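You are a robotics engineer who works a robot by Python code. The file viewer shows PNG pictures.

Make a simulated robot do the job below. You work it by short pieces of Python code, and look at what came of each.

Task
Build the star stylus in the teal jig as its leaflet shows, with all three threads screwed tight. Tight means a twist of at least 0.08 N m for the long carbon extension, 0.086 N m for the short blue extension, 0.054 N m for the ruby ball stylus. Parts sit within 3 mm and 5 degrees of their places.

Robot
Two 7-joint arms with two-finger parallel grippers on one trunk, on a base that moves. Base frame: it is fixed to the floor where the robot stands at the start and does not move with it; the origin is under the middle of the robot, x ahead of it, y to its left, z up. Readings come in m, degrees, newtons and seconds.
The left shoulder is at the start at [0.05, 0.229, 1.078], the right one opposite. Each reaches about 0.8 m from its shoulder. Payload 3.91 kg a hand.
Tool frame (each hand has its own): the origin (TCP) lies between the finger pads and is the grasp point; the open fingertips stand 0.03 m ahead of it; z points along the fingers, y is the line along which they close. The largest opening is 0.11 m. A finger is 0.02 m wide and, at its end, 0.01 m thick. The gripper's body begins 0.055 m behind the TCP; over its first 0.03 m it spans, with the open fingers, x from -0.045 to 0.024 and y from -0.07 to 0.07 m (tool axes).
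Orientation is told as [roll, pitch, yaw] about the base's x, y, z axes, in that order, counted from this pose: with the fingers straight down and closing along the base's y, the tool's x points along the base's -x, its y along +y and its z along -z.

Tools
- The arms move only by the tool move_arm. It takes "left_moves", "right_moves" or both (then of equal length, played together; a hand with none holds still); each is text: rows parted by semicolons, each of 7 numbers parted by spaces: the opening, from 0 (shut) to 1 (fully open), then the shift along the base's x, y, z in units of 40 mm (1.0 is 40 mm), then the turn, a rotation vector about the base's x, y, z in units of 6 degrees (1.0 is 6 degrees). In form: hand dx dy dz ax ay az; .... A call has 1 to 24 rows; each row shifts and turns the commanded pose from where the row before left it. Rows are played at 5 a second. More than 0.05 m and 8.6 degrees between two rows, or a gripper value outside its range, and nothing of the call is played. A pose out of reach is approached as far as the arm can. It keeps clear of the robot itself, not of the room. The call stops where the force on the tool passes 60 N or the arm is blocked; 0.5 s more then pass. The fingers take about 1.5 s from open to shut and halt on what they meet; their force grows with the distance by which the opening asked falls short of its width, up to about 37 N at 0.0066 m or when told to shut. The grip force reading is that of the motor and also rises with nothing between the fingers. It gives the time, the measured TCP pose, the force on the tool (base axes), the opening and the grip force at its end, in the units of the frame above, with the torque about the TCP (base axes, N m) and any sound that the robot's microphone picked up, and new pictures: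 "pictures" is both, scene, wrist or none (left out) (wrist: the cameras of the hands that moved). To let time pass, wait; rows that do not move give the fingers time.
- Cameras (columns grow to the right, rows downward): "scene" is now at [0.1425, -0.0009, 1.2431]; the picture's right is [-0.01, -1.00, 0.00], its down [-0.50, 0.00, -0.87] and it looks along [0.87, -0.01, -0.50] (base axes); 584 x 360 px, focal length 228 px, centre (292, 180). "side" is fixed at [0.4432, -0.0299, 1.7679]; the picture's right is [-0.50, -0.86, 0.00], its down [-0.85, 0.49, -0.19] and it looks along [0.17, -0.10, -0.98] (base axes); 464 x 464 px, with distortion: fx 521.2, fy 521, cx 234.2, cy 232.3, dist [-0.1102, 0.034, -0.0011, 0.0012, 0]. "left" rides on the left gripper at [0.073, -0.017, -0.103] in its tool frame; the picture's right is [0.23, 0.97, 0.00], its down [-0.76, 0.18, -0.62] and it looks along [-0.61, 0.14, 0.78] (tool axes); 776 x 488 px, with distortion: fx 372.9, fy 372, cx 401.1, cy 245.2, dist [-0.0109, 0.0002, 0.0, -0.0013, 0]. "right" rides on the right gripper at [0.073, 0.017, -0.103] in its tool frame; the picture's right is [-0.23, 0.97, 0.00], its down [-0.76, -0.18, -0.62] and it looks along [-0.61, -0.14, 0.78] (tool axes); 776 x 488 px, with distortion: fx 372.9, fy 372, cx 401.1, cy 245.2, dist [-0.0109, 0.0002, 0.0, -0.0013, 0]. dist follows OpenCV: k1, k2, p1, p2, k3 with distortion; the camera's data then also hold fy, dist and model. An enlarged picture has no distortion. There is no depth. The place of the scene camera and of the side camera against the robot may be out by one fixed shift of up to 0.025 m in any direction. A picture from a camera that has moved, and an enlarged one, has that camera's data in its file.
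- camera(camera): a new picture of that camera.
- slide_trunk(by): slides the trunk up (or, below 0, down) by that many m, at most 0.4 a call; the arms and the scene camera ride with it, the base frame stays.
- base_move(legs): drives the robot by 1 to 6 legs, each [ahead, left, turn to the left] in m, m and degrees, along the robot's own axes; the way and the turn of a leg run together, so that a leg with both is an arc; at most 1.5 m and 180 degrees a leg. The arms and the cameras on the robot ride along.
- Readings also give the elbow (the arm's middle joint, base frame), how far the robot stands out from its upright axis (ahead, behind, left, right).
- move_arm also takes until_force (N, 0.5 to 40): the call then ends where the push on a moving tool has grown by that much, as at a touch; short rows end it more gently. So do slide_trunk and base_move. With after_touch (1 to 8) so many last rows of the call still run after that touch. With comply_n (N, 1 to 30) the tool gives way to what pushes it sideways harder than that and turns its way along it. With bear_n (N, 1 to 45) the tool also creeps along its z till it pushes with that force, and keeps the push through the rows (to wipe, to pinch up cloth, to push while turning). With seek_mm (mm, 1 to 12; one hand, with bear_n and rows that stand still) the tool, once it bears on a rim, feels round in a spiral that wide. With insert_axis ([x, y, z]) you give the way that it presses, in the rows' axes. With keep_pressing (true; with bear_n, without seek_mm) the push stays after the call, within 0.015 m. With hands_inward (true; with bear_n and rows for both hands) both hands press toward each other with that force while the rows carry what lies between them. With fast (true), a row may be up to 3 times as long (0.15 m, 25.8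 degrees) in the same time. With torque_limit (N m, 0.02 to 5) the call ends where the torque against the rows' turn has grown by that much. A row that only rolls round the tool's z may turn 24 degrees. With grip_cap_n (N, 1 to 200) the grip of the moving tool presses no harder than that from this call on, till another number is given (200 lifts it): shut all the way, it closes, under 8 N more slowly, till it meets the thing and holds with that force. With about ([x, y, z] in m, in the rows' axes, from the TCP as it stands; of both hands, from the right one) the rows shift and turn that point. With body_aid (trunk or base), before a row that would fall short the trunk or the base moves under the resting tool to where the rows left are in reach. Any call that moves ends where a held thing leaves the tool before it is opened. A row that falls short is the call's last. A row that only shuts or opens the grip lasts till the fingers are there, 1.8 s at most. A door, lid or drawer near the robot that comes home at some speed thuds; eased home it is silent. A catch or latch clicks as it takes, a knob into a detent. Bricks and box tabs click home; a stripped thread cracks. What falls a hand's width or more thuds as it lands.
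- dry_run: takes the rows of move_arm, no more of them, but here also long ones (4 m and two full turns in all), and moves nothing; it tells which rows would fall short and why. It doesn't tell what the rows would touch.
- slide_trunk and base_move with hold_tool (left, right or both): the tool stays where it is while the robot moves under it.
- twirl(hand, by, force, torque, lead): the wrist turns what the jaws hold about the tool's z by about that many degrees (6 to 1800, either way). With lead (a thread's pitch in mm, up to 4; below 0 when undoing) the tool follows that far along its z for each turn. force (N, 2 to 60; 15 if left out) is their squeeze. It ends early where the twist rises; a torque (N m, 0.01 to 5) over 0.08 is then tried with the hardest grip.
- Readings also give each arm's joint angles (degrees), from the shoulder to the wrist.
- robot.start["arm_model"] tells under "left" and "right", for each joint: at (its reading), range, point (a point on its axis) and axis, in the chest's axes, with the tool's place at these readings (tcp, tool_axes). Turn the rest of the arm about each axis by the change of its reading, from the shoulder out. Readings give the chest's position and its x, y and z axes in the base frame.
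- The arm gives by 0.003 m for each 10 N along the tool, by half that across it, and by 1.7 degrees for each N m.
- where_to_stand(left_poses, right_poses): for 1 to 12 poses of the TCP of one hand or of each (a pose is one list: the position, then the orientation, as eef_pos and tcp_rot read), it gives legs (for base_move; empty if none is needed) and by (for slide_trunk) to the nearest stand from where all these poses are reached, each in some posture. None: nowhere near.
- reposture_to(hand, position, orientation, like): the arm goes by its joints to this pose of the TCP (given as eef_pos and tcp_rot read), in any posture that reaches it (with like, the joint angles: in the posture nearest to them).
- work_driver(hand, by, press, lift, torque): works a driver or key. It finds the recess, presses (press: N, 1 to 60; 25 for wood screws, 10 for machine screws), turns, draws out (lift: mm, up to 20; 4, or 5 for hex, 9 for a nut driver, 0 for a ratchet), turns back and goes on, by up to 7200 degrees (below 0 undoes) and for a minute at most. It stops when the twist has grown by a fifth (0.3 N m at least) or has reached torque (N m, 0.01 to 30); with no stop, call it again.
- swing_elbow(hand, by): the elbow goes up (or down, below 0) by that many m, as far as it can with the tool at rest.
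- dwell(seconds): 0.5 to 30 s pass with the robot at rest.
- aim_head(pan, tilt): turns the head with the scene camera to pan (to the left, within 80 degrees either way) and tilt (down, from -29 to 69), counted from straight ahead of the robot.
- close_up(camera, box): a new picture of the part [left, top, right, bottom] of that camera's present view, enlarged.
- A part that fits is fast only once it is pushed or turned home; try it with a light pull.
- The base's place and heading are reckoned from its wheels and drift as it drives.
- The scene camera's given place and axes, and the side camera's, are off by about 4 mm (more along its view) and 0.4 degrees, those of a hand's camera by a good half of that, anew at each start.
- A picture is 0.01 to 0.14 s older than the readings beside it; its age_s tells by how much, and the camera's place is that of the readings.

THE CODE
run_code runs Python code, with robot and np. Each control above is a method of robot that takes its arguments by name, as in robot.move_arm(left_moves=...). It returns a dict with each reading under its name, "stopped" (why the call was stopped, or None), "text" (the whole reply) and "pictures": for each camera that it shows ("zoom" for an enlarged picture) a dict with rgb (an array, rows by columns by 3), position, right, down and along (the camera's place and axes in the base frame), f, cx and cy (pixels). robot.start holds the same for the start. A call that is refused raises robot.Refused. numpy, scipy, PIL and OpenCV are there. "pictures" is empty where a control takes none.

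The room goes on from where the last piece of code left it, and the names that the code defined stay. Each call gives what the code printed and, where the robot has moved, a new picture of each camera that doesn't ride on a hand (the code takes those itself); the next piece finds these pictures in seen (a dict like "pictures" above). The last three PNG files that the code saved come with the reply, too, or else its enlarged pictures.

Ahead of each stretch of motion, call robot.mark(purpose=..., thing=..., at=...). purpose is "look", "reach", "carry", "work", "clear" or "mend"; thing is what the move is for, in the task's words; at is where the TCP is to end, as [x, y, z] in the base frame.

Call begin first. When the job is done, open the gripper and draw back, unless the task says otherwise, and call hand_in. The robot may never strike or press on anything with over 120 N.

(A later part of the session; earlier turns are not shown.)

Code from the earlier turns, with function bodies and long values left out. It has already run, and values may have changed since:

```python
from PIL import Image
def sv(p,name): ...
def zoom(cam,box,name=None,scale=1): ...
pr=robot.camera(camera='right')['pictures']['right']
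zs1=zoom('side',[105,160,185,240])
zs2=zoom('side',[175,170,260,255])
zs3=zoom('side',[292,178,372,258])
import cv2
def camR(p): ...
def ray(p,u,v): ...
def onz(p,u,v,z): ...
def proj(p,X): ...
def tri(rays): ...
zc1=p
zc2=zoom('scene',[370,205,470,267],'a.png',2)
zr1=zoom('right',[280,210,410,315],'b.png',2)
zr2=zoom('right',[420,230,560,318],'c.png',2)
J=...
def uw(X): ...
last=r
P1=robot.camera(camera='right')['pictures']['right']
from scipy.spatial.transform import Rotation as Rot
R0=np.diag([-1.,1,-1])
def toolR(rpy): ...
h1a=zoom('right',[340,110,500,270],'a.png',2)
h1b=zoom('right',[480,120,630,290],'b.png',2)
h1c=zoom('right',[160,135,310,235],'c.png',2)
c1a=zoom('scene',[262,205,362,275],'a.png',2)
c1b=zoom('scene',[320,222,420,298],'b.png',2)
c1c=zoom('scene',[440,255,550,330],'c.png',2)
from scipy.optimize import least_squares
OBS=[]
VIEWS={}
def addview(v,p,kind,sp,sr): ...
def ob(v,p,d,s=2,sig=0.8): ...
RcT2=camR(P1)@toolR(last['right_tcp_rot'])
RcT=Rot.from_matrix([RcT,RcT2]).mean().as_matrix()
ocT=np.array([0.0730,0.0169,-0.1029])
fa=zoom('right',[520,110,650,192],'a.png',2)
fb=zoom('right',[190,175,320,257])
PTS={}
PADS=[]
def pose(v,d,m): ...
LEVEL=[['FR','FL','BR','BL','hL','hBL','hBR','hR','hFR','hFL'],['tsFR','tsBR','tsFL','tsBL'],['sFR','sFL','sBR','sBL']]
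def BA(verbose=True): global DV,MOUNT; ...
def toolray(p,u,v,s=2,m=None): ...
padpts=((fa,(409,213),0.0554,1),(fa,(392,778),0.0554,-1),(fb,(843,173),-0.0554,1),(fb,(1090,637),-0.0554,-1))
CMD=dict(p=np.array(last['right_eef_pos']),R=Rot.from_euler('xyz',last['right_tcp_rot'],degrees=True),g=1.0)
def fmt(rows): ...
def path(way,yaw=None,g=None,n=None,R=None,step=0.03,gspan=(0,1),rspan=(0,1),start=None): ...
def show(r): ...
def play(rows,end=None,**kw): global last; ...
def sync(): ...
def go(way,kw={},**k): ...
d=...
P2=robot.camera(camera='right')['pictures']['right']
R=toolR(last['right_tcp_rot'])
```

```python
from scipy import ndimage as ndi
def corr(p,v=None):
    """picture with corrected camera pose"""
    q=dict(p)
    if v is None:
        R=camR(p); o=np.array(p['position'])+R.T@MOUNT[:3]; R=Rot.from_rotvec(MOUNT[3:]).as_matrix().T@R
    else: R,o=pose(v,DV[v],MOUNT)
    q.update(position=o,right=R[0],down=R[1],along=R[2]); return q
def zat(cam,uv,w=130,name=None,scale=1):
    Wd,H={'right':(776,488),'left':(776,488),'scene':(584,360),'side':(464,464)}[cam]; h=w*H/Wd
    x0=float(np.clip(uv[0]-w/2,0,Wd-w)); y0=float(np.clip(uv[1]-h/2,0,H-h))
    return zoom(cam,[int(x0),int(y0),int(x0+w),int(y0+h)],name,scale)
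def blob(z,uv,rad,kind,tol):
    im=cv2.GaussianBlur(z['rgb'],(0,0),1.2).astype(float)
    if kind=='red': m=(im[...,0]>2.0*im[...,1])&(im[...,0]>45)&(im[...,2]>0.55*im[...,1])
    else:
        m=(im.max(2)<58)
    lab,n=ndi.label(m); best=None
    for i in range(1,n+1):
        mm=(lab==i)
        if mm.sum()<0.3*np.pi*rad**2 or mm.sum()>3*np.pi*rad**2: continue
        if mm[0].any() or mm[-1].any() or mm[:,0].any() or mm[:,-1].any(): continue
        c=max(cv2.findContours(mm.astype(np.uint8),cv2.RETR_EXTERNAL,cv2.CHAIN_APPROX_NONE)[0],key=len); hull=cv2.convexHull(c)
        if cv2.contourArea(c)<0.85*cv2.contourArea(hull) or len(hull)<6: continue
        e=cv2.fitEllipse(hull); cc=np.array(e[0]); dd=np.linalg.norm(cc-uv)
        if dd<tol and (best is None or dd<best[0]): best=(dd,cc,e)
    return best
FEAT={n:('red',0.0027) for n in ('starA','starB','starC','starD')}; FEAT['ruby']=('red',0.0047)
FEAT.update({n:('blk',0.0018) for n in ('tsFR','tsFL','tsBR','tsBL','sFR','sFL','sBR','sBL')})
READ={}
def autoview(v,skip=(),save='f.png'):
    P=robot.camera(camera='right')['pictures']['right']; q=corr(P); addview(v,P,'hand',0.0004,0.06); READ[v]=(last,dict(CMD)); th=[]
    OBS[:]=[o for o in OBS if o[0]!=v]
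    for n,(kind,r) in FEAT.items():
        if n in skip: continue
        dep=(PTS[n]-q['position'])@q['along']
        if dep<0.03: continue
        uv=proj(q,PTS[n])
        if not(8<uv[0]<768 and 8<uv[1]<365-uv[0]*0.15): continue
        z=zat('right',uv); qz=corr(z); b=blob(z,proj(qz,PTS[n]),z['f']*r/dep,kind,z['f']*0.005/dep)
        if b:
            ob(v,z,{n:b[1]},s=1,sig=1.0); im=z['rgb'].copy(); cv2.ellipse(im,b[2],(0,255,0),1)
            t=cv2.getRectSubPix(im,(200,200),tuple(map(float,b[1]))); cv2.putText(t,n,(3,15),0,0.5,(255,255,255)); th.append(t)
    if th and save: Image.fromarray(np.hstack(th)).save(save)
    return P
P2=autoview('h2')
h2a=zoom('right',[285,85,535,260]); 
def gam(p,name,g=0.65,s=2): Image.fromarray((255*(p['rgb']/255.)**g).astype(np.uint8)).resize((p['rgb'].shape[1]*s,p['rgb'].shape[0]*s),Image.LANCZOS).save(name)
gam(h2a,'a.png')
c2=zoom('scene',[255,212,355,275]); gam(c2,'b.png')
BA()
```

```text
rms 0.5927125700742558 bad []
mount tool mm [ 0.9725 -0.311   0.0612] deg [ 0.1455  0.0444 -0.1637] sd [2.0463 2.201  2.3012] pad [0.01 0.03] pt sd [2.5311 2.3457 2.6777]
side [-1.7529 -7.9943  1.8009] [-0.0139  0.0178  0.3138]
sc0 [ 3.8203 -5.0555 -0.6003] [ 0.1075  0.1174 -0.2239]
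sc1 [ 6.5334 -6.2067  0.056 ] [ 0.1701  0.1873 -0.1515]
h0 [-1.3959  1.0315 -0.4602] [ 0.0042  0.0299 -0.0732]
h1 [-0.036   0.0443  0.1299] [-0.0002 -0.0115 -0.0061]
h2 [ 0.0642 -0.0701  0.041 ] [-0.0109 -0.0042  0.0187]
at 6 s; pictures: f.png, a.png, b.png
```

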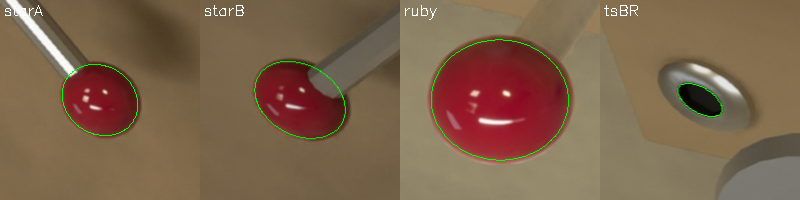

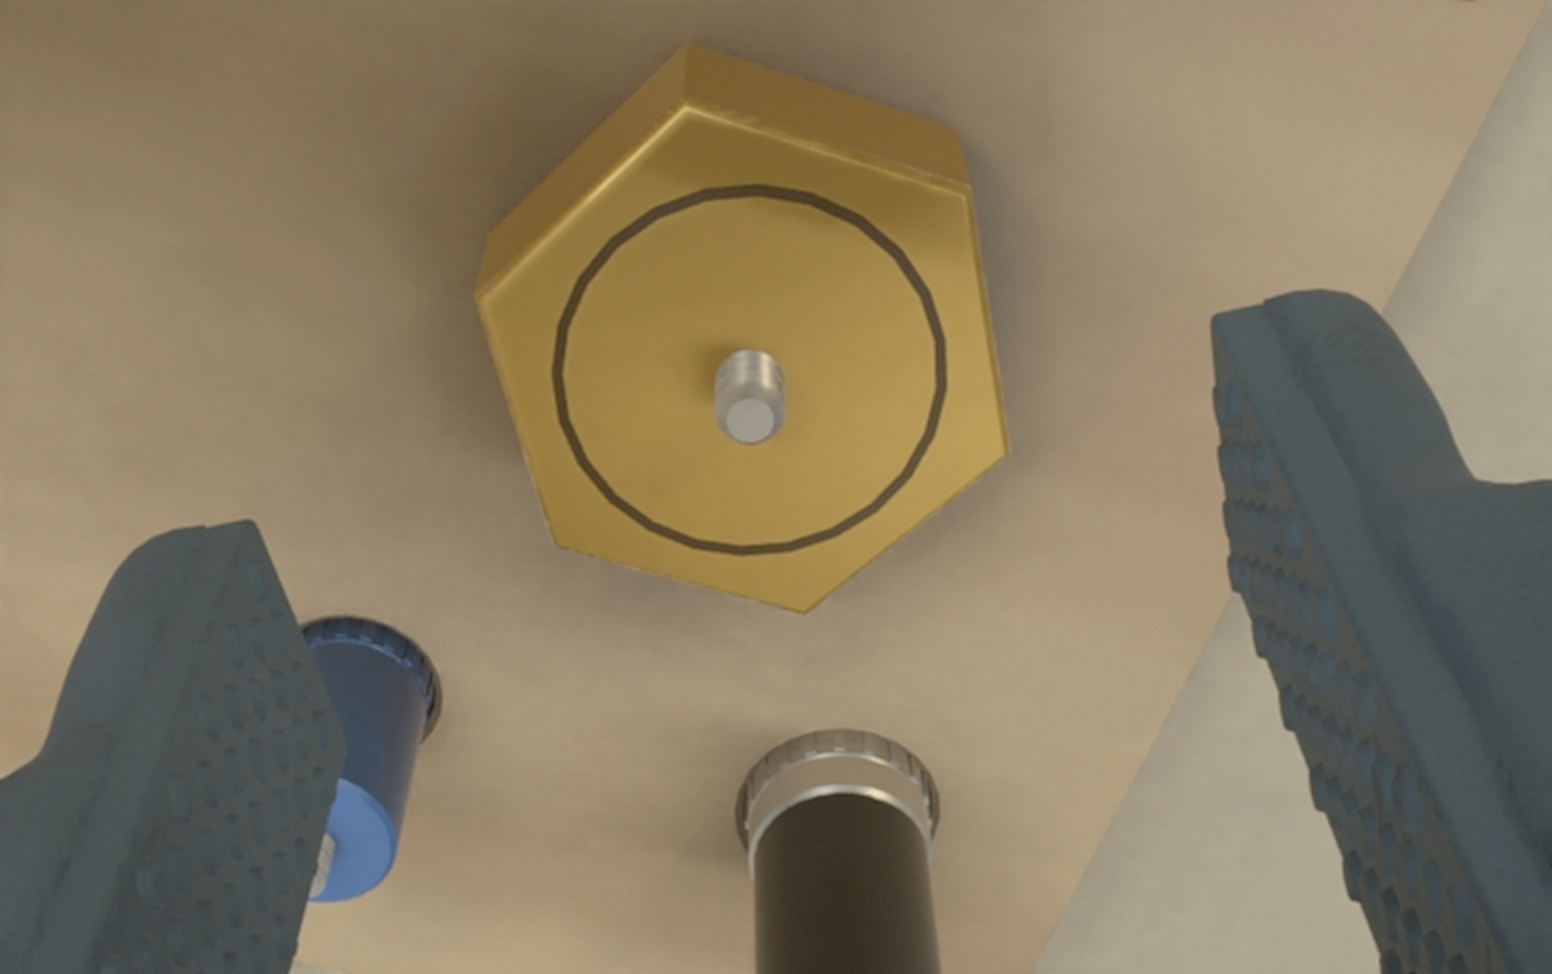

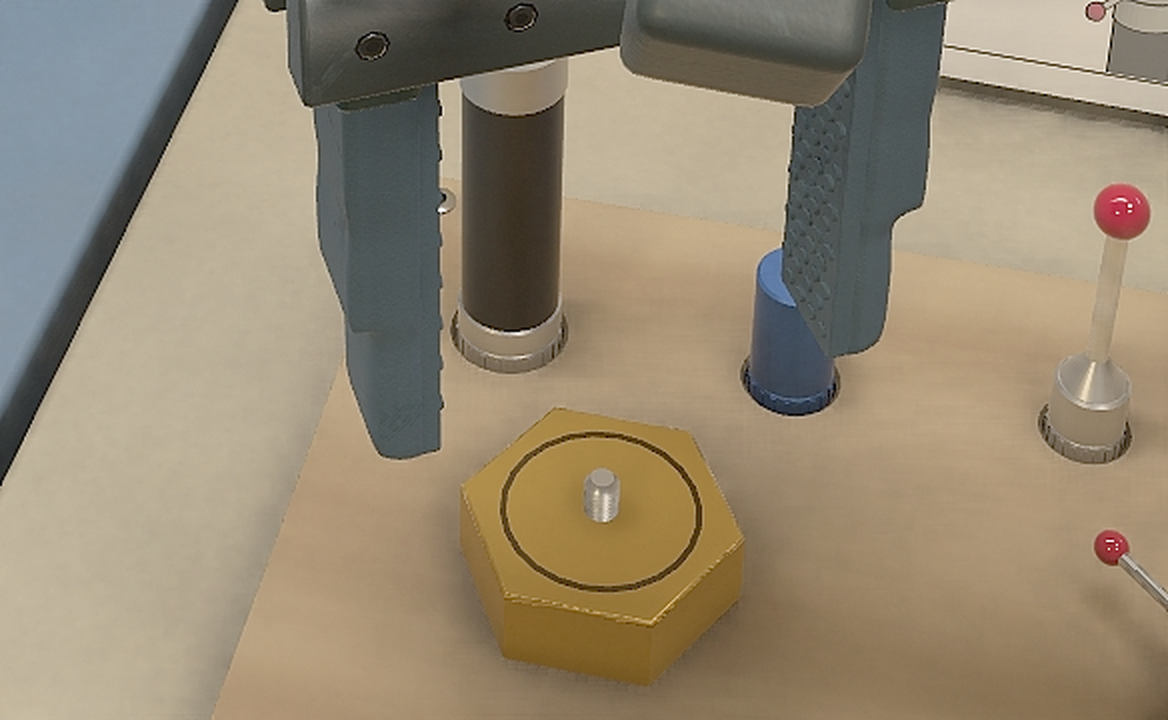

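```python
ob('h2',h2a,{'hexstud':(750,420),'xFR':(686,105),'xFL':(969,191),'xL':(1009,454),'xBL':(805,613),'xBR':(555,546),'xR':(478,300)},sig=1.2)
z=zat('right',(536,76)); im=z['rgb'].astype(float).max(2); uv=proj(corr(z,'h2'),PTS['tsFL']); 
yy,xx=np.mgrid[:488,:776]; m=(cv2.GaussianBlur(im,(0,0),1)<85)&(np.hypot(xx-uv[0],yy-uv[1])<32); print(uv,xx[m].mean(),yy[m].mean(),m.sum())
BA()
print(c2['position'],c1a['position'],c2['along'],c1a['along'])
qc=corr(c2,'sc1'); qh=corr(h2a,'h2')
for n in ('ruby','starA','hexstud'): print(n,PTS[n],proj(qc,PTS[n])*2-0.5)
def tcp_from_cam(p):
    Rt=camR(p).T@RcT; return np.array(p['position'])-Rt@ocT,Rt
t,Rt=tcp_from_cam(P2); print(t)
for a,b in (((1212,316),(441,450)),((254,518),(832,357)),((348,748),(781,276))):
    X,e=tri([ray(qh,(a[0]+.5)/2,(a[1]+.5)/2),ray(qc,(b[0]+.5)/2,(b[1]+.5)/2)]); print(X,e,Rt.T@(X-t)*1000)
sv(z,'a.png')
```

```text
Traceback (most recent call last):
  File "code14", line 4, in <module>
    yy,xx=np.mgrid[:488,:776]; m=(cv2.GaussianBlur(im,(0,0),1)<85)&(np.hypot(xx-uv[0],yy-uv[1])<32); print(uv,xx[m].mean(),yy[m].mean(),m.sum())
                                 ~~~~~~~~~~~~~~~~~~~~~~~~~~~~~~~~~^^~~~~~~~~~~~~~~~~~~~~~~~~~~~~~~~
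ValueError: operands could not be broadcast together with shapes (487,776) (488,776)
at 6 s; pictures: 064_zoom.png
```

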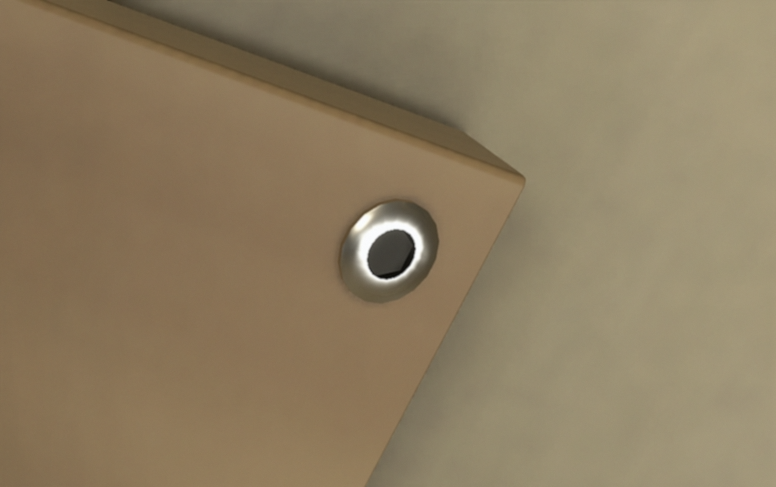

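```python
ob('h2',z,{'tsFL':(391,254)},s=1,sig=1)
BA()
print(c2['position'],c1a['position'],c2['along'],c1a['along'])
qc=corr(c2,'sc1'); qh=corr(h2a,'h2')
for n in ('ruby','starA','hexstud'): print(n,PTS[n],proj(qc,PTS[n])*2-0.5)
def tcp_from_cam(p):
    Rt=camR(p).T@RcT; return np.array(p['position'])-Rt@ocT,Rt
t,Rt=tcp_from_cam(P2); print(t)
for a,b in (((1212,316),(441,450)),((254,518),(832,357)),((348,748),(781,276))):
    X,e=tri([ray(qh,(a[0]+.5)/2,(a[1]+.5)/2),ray(qc,(b[0]+.5)/2,(b[1]+.5)/2)]); print(X,e,Rt.T@(X-t)*1000)
```

```text
rms 0.6101649727039515 bad []
mount tool mm [ 0.7157 -0.3266  0.0801] deg [ 0.1587  0.0683 -0.1426] sd [2.0341 2.1419 2.2618] pad [0.01 0.03] pt sd [2.3502 2.2783 2.603 ]
side [-1.9755 -8.8337  2.74  ] [ 0.0473 -0.0128  0.2786]
sc0 [ 3.6333 -4.8873 -0.7429] [ 0.124   0.105  -0.2559]
sc1 [ 6.6676 -5.964   0.1718] [ 0.195   0.1749 -0.176 ]
h0 [-1.7091  0.8694 -0.4957] [ 0.0018  0.0292 -0.0974]
h1 [-0.0392  0.0318  0.1277] [-0.0037 -0.0112 -0.036 ]
h2 [ 0.0716 -0.0467  0.0609] [-0.0018 -0.0022  0.0674]
[0.398  0.134  1.2434] [0.3977 0.1339 1.2431] [ 0.8223 -0.276  -0.4976] [ 0.8223 -0.2759 -0.4977]
ruby [ 0.6931 -0.0966  0.9261] [1121.0932  208.8248]
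starA [ 0.6584 -0.0792  0.8853] [1110.3119  544.4484]
hexstud [0.692  0.0013 0.8957] [600.9922 475.0865]
[0.6895 0.0002 0.9553]
[0.6762 0.0357 0.9305] [0.25, 0.25] [14.6801 35.1443 24.6028]
[ 0.6739 -0.0301  0.9306] [0.44, 0.44] [ 14.4659 -30.7186  24.8369]
[ 0.6943 -0.031   0.9294] [0.14, 0.14] [ -5.9535 -30.9006  26.0184]
at 6 s; pictures: none, as the robot has not moved
```

```python
def pad(p,uv,y,sx,s=2,sig=1.5): PADS.append((sx,y,((uv[0]+.5)/s-p['cx'])/p['f'],((uv[1]+.5)/s-p['cy'])/p['f'],sig/1200))
PADS.clear()
for p_,uv,y,sx in padpts: pad(p_,uv,np.sign(y)*(0.05505+0.0008),sx)
pad(h2a,(1212,316),0.0329,1); pad(h2a,(254,518),-0.0329,1); pad(h2a,(348,748),-0.0329,-1)
BA()
Rm=Rot.from_rotvec(MOUNT[3:]).as_matrix().T@RcT; om=ocT+RcT.T@MOUNT[:3]
for sx,y,xn,yn,s in PADS:
    d=Rm.T@[xn,yn,1]; print(y*1000,(om+d*(0.029-om[2])/d[2])*1000)
def summary():
    global HEX,JIG
    HEX=np.mean([PTS[n] for n in ('xL','xR','xBL','xFR','xFL','xBR')],0); JIG=np.mean([PTS[n] for n in ('hL','hR','hBL','hFR','hFL','hBR')],0)
    print('HEX',HEX,'JIG',JIG,np.mean([PTS[n] for n in ('sFR','sFL','sBR','sBL')],0))
    for n in ('hexstud','carbtop','carbstud','bluetop','bluestud','ruby','starhub','tsFL','pBL'): print(n,PTS[n])
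summary()
```

```text
rms 0.6112061532196288 bad []
mount tool mm [-3.8411 -3.0032  4.3585] deg [ 0.1425  0.1632 -0.1263] sd [0.253  0.6635 0.7999] pad [0.0097 0.0296] pt sd [0.964  0.5814 1.3073]
side [  0.8916 -13.6282   0.4527] [ 0.1414 -0.0825  0.328 ]
sc0 [ 6.36   -8.814  -5.0737] [ 0.1795  0.0623 -0.1964]
sc1 [10.0598 -9.188  -3.661 ] [ 0.2614  0.1368 -0.12  ]
h0 [-3.0043 -0.8031 -0.5872] [-0.0027  0.0345 -0.0834]
h1 [-0.0022  0.1836  0.2539] [ 0.0062 -0.0187 -0.0221]
h2 [ 0.005  -0.308  -0.0863] [-0.0168  0.0045  0.0581]
55.85 [ 9.9886 55.6672 29.    ]
55.85 [-9.1665 55.634  29.    ]
-55.85 [ 10.0359 -55.6178  29.    ]
-55.85 [ -9.2938 -55.5451  29.    ]
32.9 [ 9.8589 32.8631 29.    ]
-32.9 [  9.9722 -32.6602  29.    ]
-32.9 [ -9.6663 -32.7317  29.    ]
HEX [ 0.6966 -0.0017  0.883 ] JIG [ 0.5357 -0.2925  0.8709] [ 0.5357 -0.2926  0.8721]
hexstud [ 0.6968 -0.0017  0.8907]
carbtop [ 0.7564 -0.007   0.9399]
carbstud [ 0.757  -0.007   0.9567]
bluetop [ 0.7275 -0.0534  0.8932]
bluestud [ 0.7274 -0.0535  0.9003]
ruby [ 0.6979 -0.0999  0.9211]
starhub [ 0.6272 -0.0907  0.8847]
tsFL [0.6821 0.0657 0.8683]
pBL [ 0.5602 -0.2932  0.8649]
at 6 s; pictures: none, as the robot has not moved
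```

```python
def best_tcp(v):
    V=VIEWS[v]; d=DV[v]; R=V['R']@Rot.from_rotvec(d[3:]).as_matrix().T; o=V['o']+d[:3]; Rt=R.T@RcT
    return o-Rt@ocT,Rt
def rpy(Rt): return Rot.from_matrix(Rt@R0).as_euler('xyz',degrees=True)
t,Rt=best_tcp('h2'); print(t,rpy(Rt)); CMD['p']=t
robot.mark(purpose='reach',thing='hex base',at=[0.6967,-0.0017,0.9055])
go([[0.6967,-0.0017,0.93],[0.6967,-0.0017,0.9055]],n=6)
play([[0,0,0,0,0,0,0]],dict(g=0),grip_cap_n=25)
P3=autoview('h3'); sv(P3,'a.png'); BA(False)
print(tcp_from_cam(P3)[0],best_tcp('h3')[0],rpy(best_tcp('h3')[1]))
h3a=zoom('right',[280,120,540,290]); gam(h3a,'b.png')
```

```text
[ 0.6895 -0.0001  0.9552] [-0.3116 -0.1501 -2.1258]
time_s: 7.0
right_eef_pos: [0.6956, -0.0035, 0.9055]
right_tcp_rot: [-0.2, -0.1, -2.1]
right_force: [0.9, -0.1, -0.2]
right_torque: [0.0, 0.02, -0.03]
right_grip_width: 0.0642
right_gripper_force: 0.1
right_joint angles: [96.4, 19.5, -95.4, 90.2, -84.1, 86.9, -125.7]
right_elbow: [0.493, -0.2269, 1.107]
right joints allow a turn about the tool's z of: [300.0, -40.0]
chest position: [0.2614, 0.1788, 1.0778]
cmd [ 0.6967 -0.0017  0.9055] [ 0.   0.  -2.2]
time_s: 8.3
right_eef_pos: [0.6956, -0.0034, 0.9056]
right_tcp_rot: [-0.2, -0.2, -2.2]
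right_force: [-0.5, -0.4, -0.4]
right_mean force: [0.04, -0.17, -0.13]
right_torque: [0.01, 0.01, -0.01]
right_grip_width: 0.0424
right_gripper_force: 21.1
right_joint angles: [96.4, 19.5, -95.4, 90.2, -84.1, 86.9, -125.7]
right_elbow: [0.493, -0.2269, 1.107]
right joints allow a turn about the tool's z of: [300.0, -40.0]
chest position: [0.2614, 0.1789, 1.0778]
cmd [ 0.6967 -0.0017  0.9055] [ 0.   0.  -2.2]
[ 0.6965 -0.0034  0.9043] [ 0.6962 -0.0035  0.9047] [-0.1947 -0.0493 -2.1576]
at 8 s; pictures: scene, side, f.png, a.png, b.png
```

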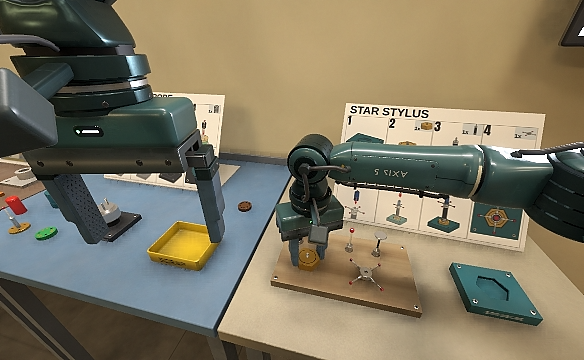

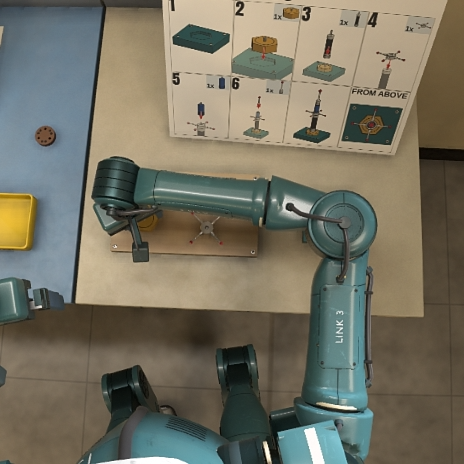

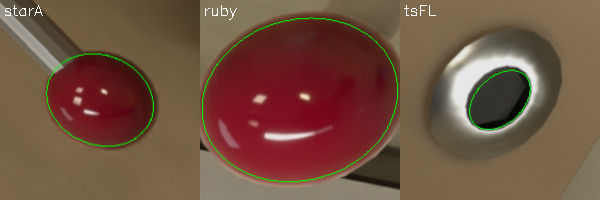

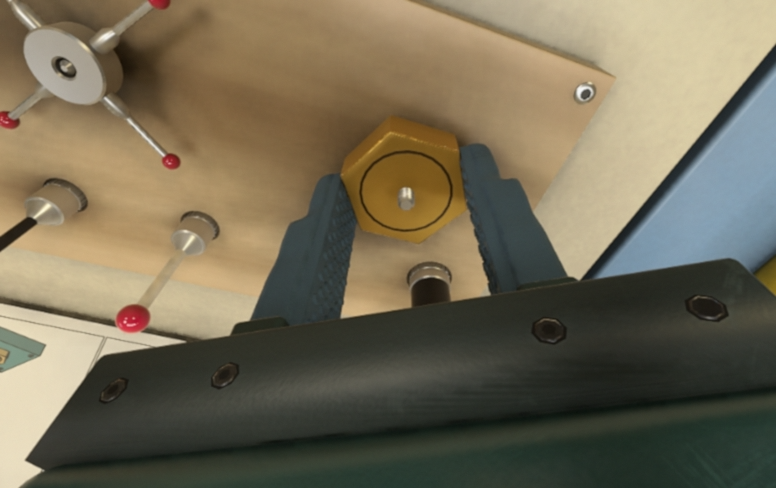

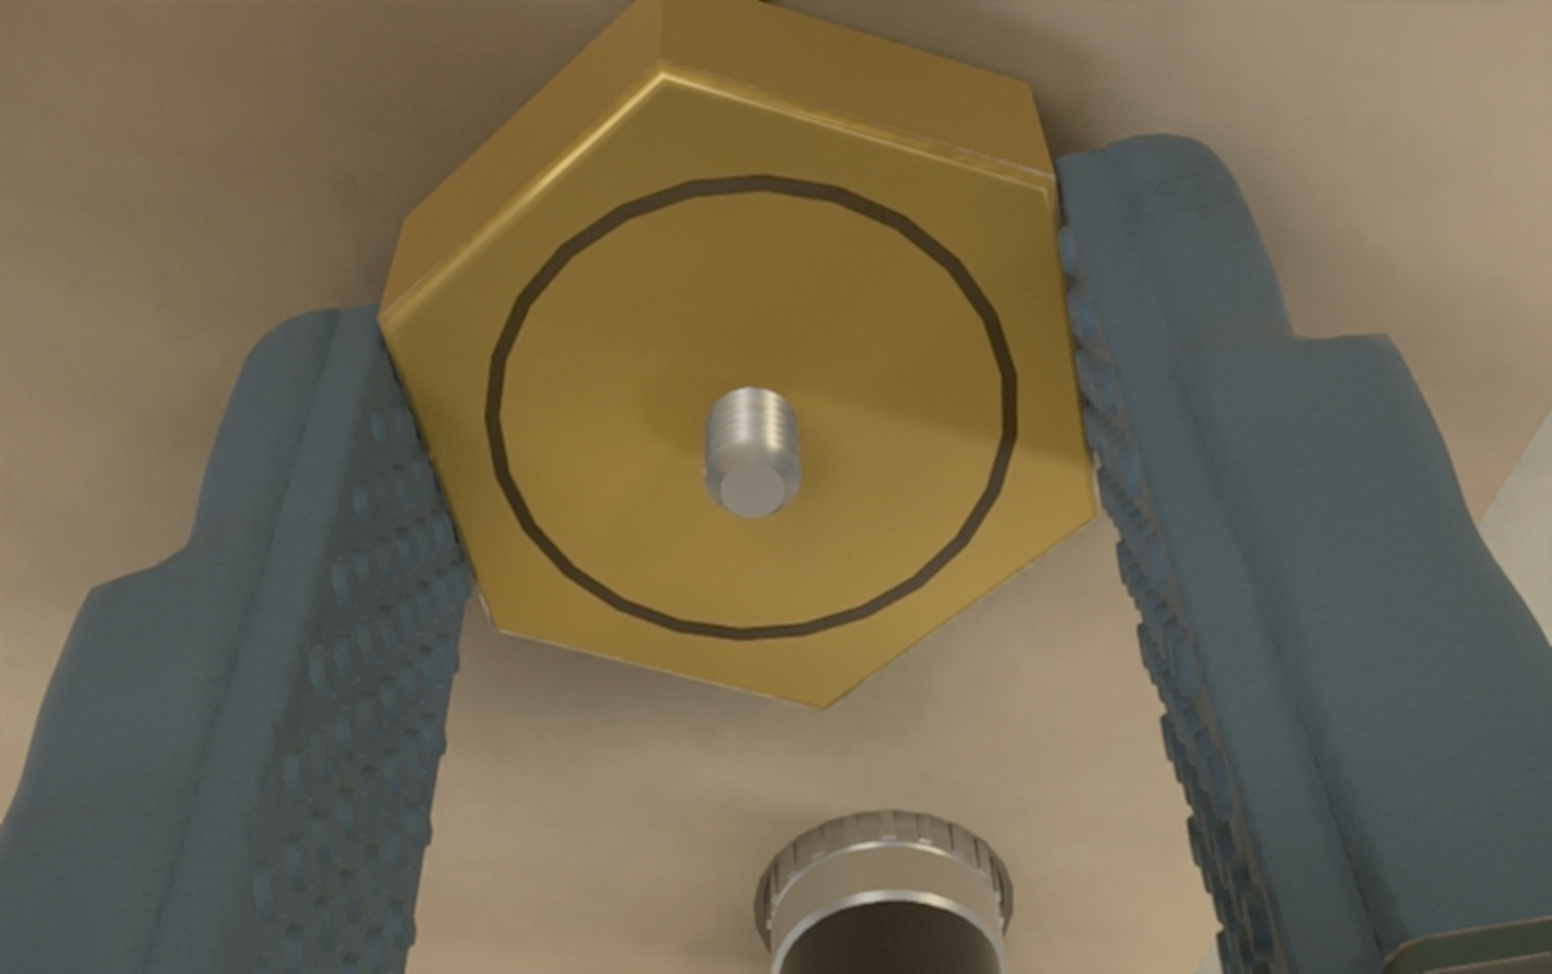

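```python
def intool(p,uv,y=None,z=None,s=2):
    o,d=toolray(p,*uv,s=s); return o+d*((y-o[1])/d[1] if y is not None else (z-o[2])/d[2])
print(intool(h3a,(752,489),z=0.9047-0.8907)*1000)
pad(h3a,(1058,159),0.0220,1)
CMD['p']=np.array([0.6962,-0.0026,0.9053])
robot.mark(purpose='carry',thing='hex base',at=[0.5357,-0.2925,0.903])
go([[0.694,-0.004,0.94],[0.672,-0.025,0.98],[0.545,-0.275,0.97],[0.5357,-0.2925,0.94],[0.5357,-0.2925,0.919]],yaw=-62.2,step=0.035)
P4=autoview('h4'); sv(P4,'a.png'); 
print(tcp_from_cam(P4)[0])
h4a=zoom('right',[280,90,540,260]); gam(h4a,'b.png')
BA(); summary(); print(best_tcp('h4')[0],rpy(best_tcp('h4')[1]))
```

```text
[-0.4664  0.0127 14.    ]
time_s: 12.3
right_eef_pos: [0.5349, -0.2925, 0.9195]
right_tcp_rot: [0.0, 0.0, -62.3]
right_force: [-0.8, -0.8, -1.5]
right_torque: [0.0, 0.02, -0.03]
right_grip_width: 0.0424
right_gripper_force: 21.6
right_joint angles: [101.3, 74.4, -97.2, 110.2, -85.9, 92.5, -100.1]
right_elbow: [0.2432, -0.3638, 1.0925]
right joints allow a turn about the tool's z of: [270.0, -70.0]
chest position: [0.2625, 0.1789, 1.077]
cmd [ 0.5357 -0.2925  0.919 ] [  0.    0.  -62.2]
[ 0.5357 -0.2936  0.9188]
rms 0.6065817213523372 bad []
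mount tool mm [-3.8684 -2.975   4.3823] deg [ 0.1495  0.1369 -0.1279] sd [0.2182 0.6494 0.7978] pad [0.0097 0.0296] pt sd [0.7202 0.476  1.1239]
side [  0.3731 -13.4677   2.6668] [ 0.1269 -0.0934  0.2761]
sc0 [ 4.9369 -8.3048 -4.9443] [ 0.1591  0.0673 -0.2539]
sc1 [ 9.6755 -8.4193 -3.6155] [ 0.2405  0.1326 -0.1694]
h0 [-4.1941 -0.9121 -0.4961] [-0.0075  0.0279 -0.1318]
h1 [-0.1746  0.1983  0.3788] [ 0.0093 -0.0093 -0.0601]
h2 [ 0.3544 -0.3003 -0.6229] [ 0.0003 -0.0063  0.0337]
h3 [-0.3565 -0.1965  0.3361] [-0.0249  0.0077  0.0115]
h4 [ 0.3325  0.1649 -0.1   ] [ 0.0157 -0.0046  0.0435]
HEX [ 0.6973 -0.0018  0.8816] JIG [ 0.5354 -0.2937  0.8696] [ 0.5355 -0.2937  0.8708]
hexstud [ 0.6975 -0.0018  0.8893]
carbtop [ 0.7574 -0.0072  0.9388]
carbstud [ 0.7579 -0.0072  0.9556]
bluetop [ 0.7283 -0.0537  0.8919]
bluestud [ 0.7282 -0.0539  0.899 ]
ruby [ 0.6986 -0.1005  0.9199]
starhub [ 0.6275 -0.0911  0.8834]
tsFL [0.6828 0.0659 0.867 ]
pBL [ 0.5601 -0.2944  0.8636]
[ 0.5361 -0.2934  0.9187] [ -0.0412  -0.0801 -62.3644]
at 12 s; pictures: scene, side, f.png, a.png, b.png
```

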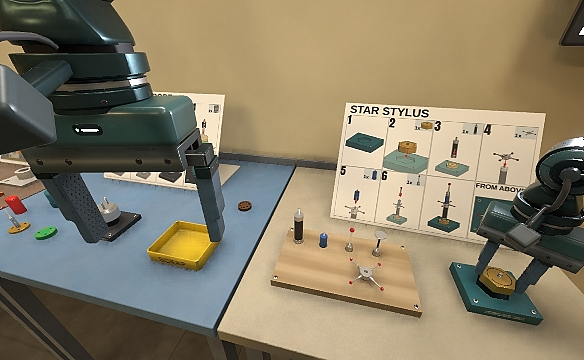

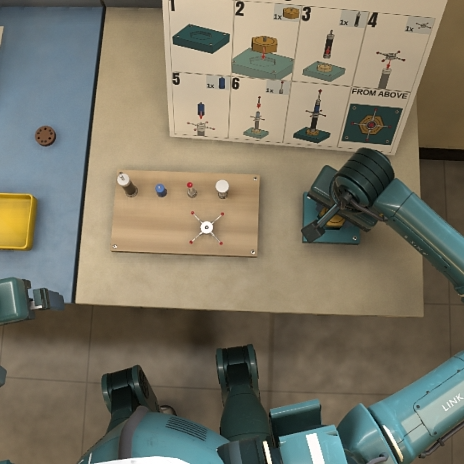

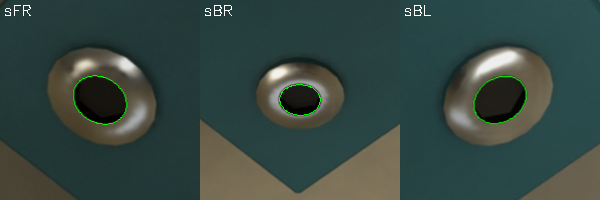

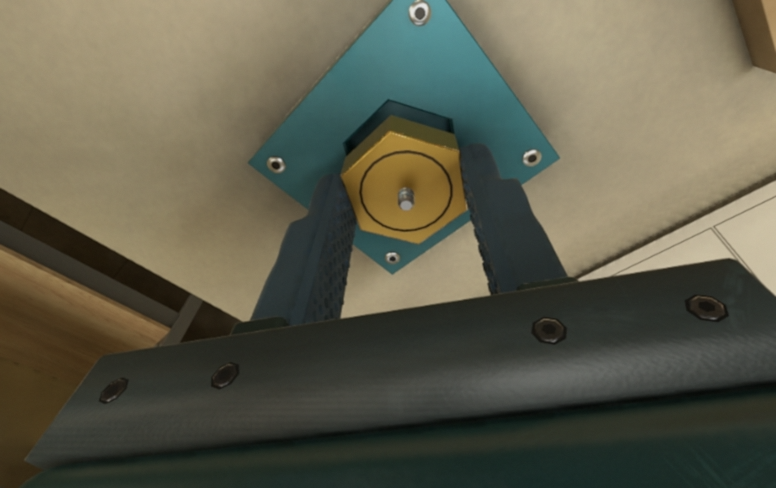

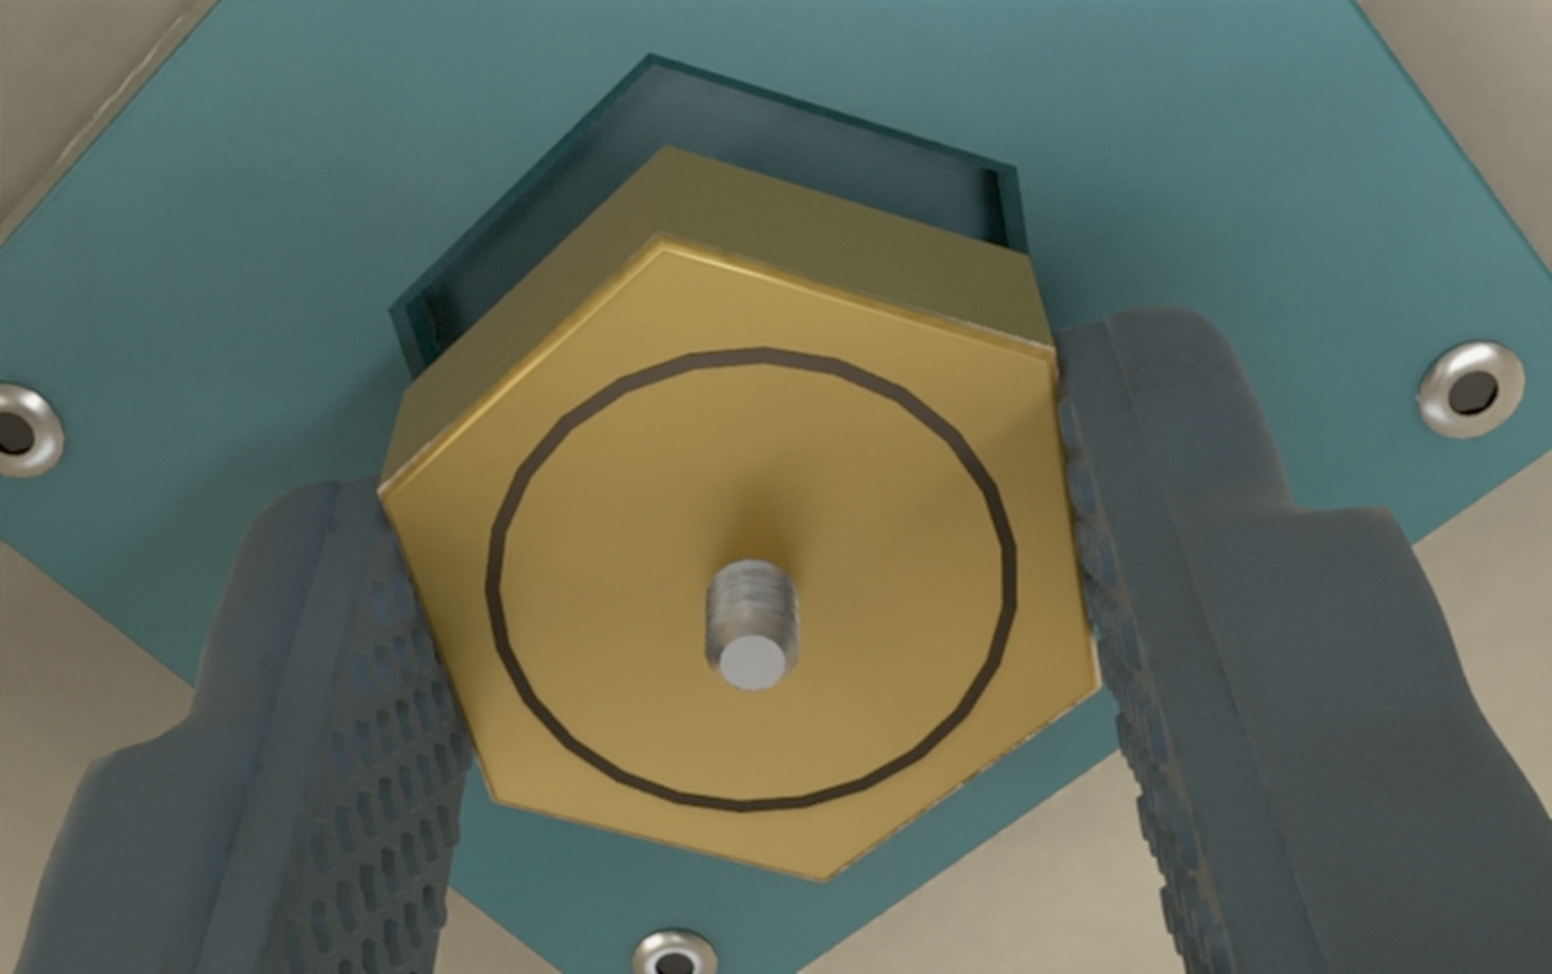

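```python
ob('h4',h4a,{'hFL':(650,53),'hL':(1017,166),'hFR':(388,310)},sig=1)
for v in VIEWS:
    if VIEWS[v]['kind']=='hand' and v!='h0': VIEWS[v]['sp']=0.0007; VIEWS[v]['sr']=np.radians(0.08)
BA(); summary(); t,Rt=best_tcp('h4'); print(t,rpy(Rt))
print(np.linalg.norm(PTS['FL']-PTS['FR']),np.linalg.norm(PTS['BR']-PTS['FR']),np.linalg.norm(PTS['xL']-PTS['xR'])*0.866,np.linalg.norm(PTS['hL']-PTS['hR'])*0.866,np.linalg.norm(PTS['pBL']-PTS['pBR'])*1.732,np.linalg.norm((PTS['carbstud']-PTS['disc'])[:2]))
zt=best_tcp('h3')[0][2]-PTS['hexstud'][2]
x=intool(h4a,(752,662),z=zt); print(x*1000, t+Rt@x, (JIG-(t+Rt@x))*1000)
```

```text
rms 0.5965931718285566 bad []
mount tool mm [-3.8328 -2.9181  4.4414] deg [ 0.1168  0.1211 -0.1299] sd [0.2565 0.6609 0.7999] pad [0.0097 0.0296] pt sd [0.9276 0.5962 1.2348]
side [ -0.0744 -12.6221   3.4803] [ 0.081  -0.1173  0.2483]
sc0 [ 4.4533 -7.8831 -4.6406] [ 0.1441  0.0564 -0.2822]
sc1 [ 9.6138 -8.0136 -3.2946] [ 0.2283  0.1271 -0.1975]
h0 [-4.7086 -0.7492 -0.3187] [-0.0104  0.0204 -0.149 ]
h1 [-0.3854  0.4801  0.7189] [ 0.0077 -0.0151 -0.0835]
h2 [ 0.4415 -0.2757 -0.4857] [ 0.0111 -0.0044  0.0379]
h3 [-0.2782 -0.1811  0.4481] [-0.0178 -0.0008  0.021 ]
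h4 [ 0.2579  0.065  -0.0027] [0.0051 0.0051 0.0378]
HEX [ 0.6975 -0.0017  0.8817] JIG [ 0.5354 -0.2939  0.8696] [ 0.5354 -0.2939  0.8708]
hexstud [ 0.6977 -0.0018  0.8894]
carbtop [ 0.7576 -0.0071  0.9389]
carbstud [ 0.7581 -0.0071  0.9558]
bluetop [ 0.7285 -0.0537  0.892 ]
bluestud [ 0.7284 -0.0539  0.8991]
ruby [ 0.6987 -0.1005  0.92  ]
starhub [ 0.6276 -0.0911  0.8834]
tsFL [0.6829 0.066  0.8669]
pBL [ 0.5601 -0.2946  0.8636]
[ 0.536  -0.2935  0.9188] [ -0.0547  -0.0851 -62.3701]
0.09978200781840722 0.08983894830858129 0.042913817105252695 0.046032806839303136 0.04395927493804192 0.16596708848739106
[-1.3627 -0.1846 15.3794] [ 0.5365 -0.2948  0.9034] [ -1.1286   0.9653 -33.8148]
at 12 s; pictures: none, as the robot has not moved
```

```python
def mm(g,dx,dy,dz,rz=0): return [g,dx/40,dy/40,dz/40,0,0,rz/6]
rows=[mm(0,-0.6,0.5,-3,0.15),mm(0,-0.3,0.3,-4),mm(0,0,0,-3)]+[mm(0,0,0,-1.5)]*6
play(rows,until_force=4)
P5=autoview('h5'); BA(False); t,Rt=best_tcp('h5'); print(t,rpy(Rt))
gam(zoom('right',[280,90,540,260]),'a.png',s=1); gam(zoom('scene',[440,250,550,325]),'b.png')
```

```text
time_s: 14.8
right_eef_pos: [0.5338, -0.2918, 0.9023]
right_tcp_rot: [-0.1, 0.0, -62.3]
right_force: [0.3, -0.1, 0.3]
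right_torque: [0.01, -0.02, 0.02]
right_grip_width: 0.0424
right_gripper_force: 21.6
right_joint angles: [99.3, 74.7, -97.9, 110.8, -87.4, 90.1, -99.9]
right_elbow: [0.2427, -0.3648, 1.09]
right joints allow a turn about the tool's z of: [270.0, -70.0]
chest position: [0.2625, 0.1789, 1.077]
stopped in row 9 (right hand): the force on the tool changed by as much as was asked; the commanded pose now lies on the row's line, as far along as the tool got
[ 0.5343 -0.293   0.9021] [ -0.1434  -0.1208 -62.3624]
at 15 s; pictures: scene, side, f.png, a.png, b.png
```

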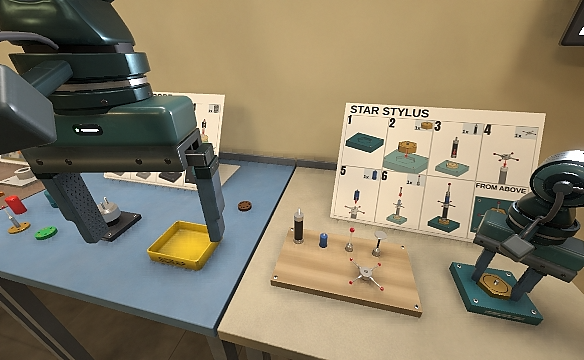

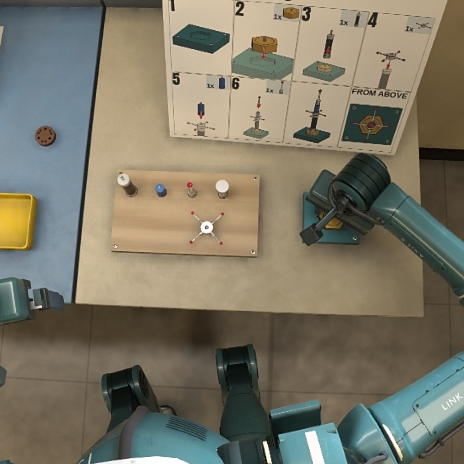

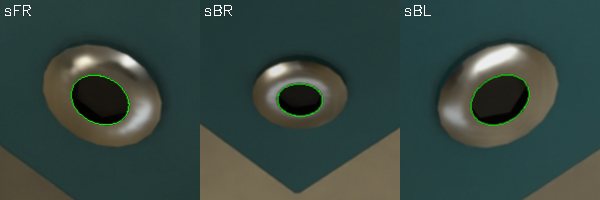

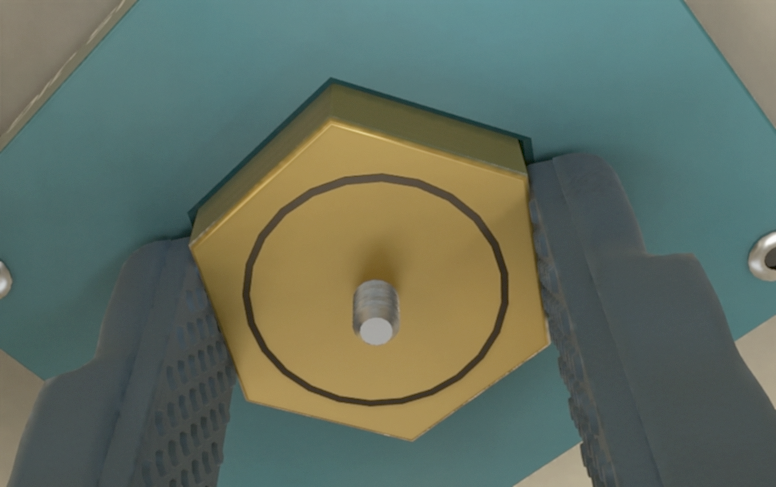

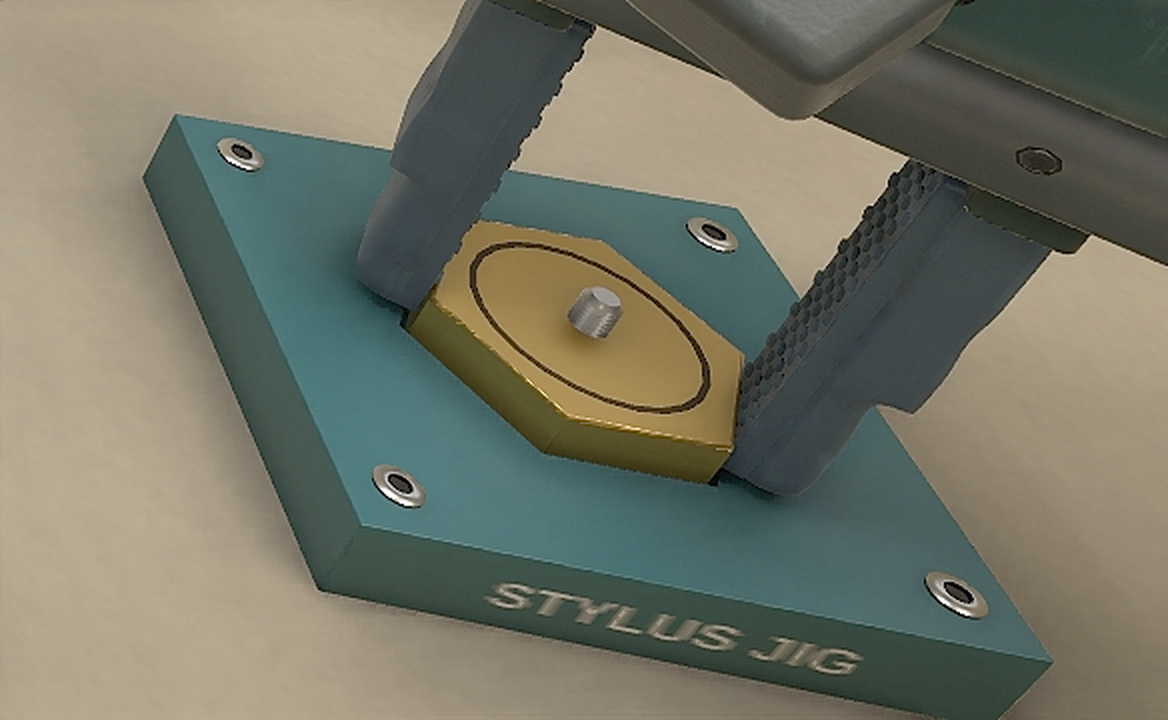

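```python
CMD.update(p=best_tcp('h5')[0],R=Rot.from_euler('z',-62.05,degrees=True))
robot.mark(purpose='clear',thing='hex base',at=[0.5343,-0.293,0.95])
play([mm(0.48,0,0,0)],dict(g=0.48))
robot.mark(purpose='reach',thing='long carbon extension',at=[0.7578,-0.0071,0.935])
go([[0.5343,-0.293,0.95],[0.56,-0.24,0.99],[0.735,-0.02,1.005],[0.7578,-0.0071,0.985],[0.7578,-0.0071,0.947]],yaw=-32.2,g=0.34,gspan=(0.35,0.6),rspan=(0.12,0.8),step=0.035)
P6=autoview('h6'); sv(P6,'a.png'); BA(); summary(); t,Rt=best_tcp('h6'); print(t,rpy(Rt))
h6a=zoom('right',[310,130,510,310]); gam(h6a,'b.png')
```

```text
time_s: 15.3
right_eef_pos: [0.5338, -0.2918, 0.9023]
right_tcp_rot: [-0.1, 0.0, -62.3]
right_force: [-0.2, 0.0, -0.1]
right_mean force: [0.03, 0.01, 0.08]
right_torque: [0.0, 0.0, 0.02]
right_grip_width: 0.0528
right_gripper_force: 0.1
right_joint angles: [99.3, 74.7, -97.9, 110.8, -87.4, 90.1, -99.9]
right_elbow: [0.2427, -0.3648, 1.09]
right joints allow a turn about the tool's z of: [270.0, -70.0]
chest position: [0.2625, 0.1789, 1.077]
cmd [ 0.5343 -0.293   0.9021] [  0.     0.   -62.05]
time_s: 19.8
right_eef_pos: [0.7578, -0.0059, 0.9459]
right_tcp_rot: [-0.2, -0.1, -32.1]
right_force: [-0.5, -0.4, -0.1]
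right_torque: [-0.02, -0.03, 0.0]
right_grip_width: 0.0371
right_gripper_force: 0.0
right_joint angles: [98.9, 10.6, -93.1, 69.4, -81.4, 92.0, -107.3]
right_elbow: [0.5161, -0.1844, 1.1227]
right joints allow a turn about the tool's z of: [280.0, -60.0]
chest position: [0.2625, 0.1789, 1.0767]
cmd [ 0.7578 -0.0071  0.947 ] [  0.    0.  -32.2]
rms 0.6104256299121287 bad []
mount tool mm [-3.8701 -2.791   4.3773] deg [ 0.1341  0.0769 -0.1595] sd [0.2304 0.6557 0.8008] pad [0.0097 0.0295] pt sd [0.7815 0.5189 1.1229]
side [  0.1298 -10.9415   0.9753] [-0.0611 -0.0785  0.2419]
sc0 [ 5.1594 -8.1107 -4.7479] [ 0.1032  0.0882 -0.2988]
sc1 [ 9.6266 -8.8049 -3.9072] [ 0.1735  0.1585 -0.2118]
h0 [-4.4145 -0.7088 -0.3372] [-0.0071  0.0237 -0.158 ]
h1 [-0.5558  0.204   0.3703] [-0.0146 -0.0039 -0.0885]
h2 [-0.4875 -1.0286 -0.4976] [0.0026 0.0128 0.0353]
h3 [-1.3378 -0.8887  0.6748] [-0.0424 -0.0088  0.0027]
h4 [-0.3253  0.1065  0.4126] [-0.0159  0.0193  0.0289]
h5 [ 0.1544  0.2105 -0.1373] [ 0.0237 -0.0052  0.0078]
h6 [0.8896 0.2442 0.0538] [ 0.0195 -0.0138  0.018 ]
HEX [ 0.6961 -0.0024  0.8825] JIG [ 0.5346 -0.2936  0.8706] [ 0.5347 -0.2937  0.8718]
hexstud [ 0.6963 -0.0025  0.8902]
carbtop [ 0.756  -0.0077  0.9395]
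carbstud [ 0.7565 -0.0077  0.9563]
bluetop [ 0.727  -0.0542  0.8928]
bluestud [ 0.7268 -0.0543  0.8999]
ruby [ 0.6972 -0.1005  0.921 ]
starhub [ 0.6265 -0.0915  0.8843]
tsFL [0.6816 0.065  0.8679]
pBL [ 0.5592 -0.2944  0.8646]
[ 0.7572 -0.006   0.9467] [ -0.1784  -0.1979 -32.101 ]
at 20 s; pictures: scene, side, f.png, a.png, b.png
```

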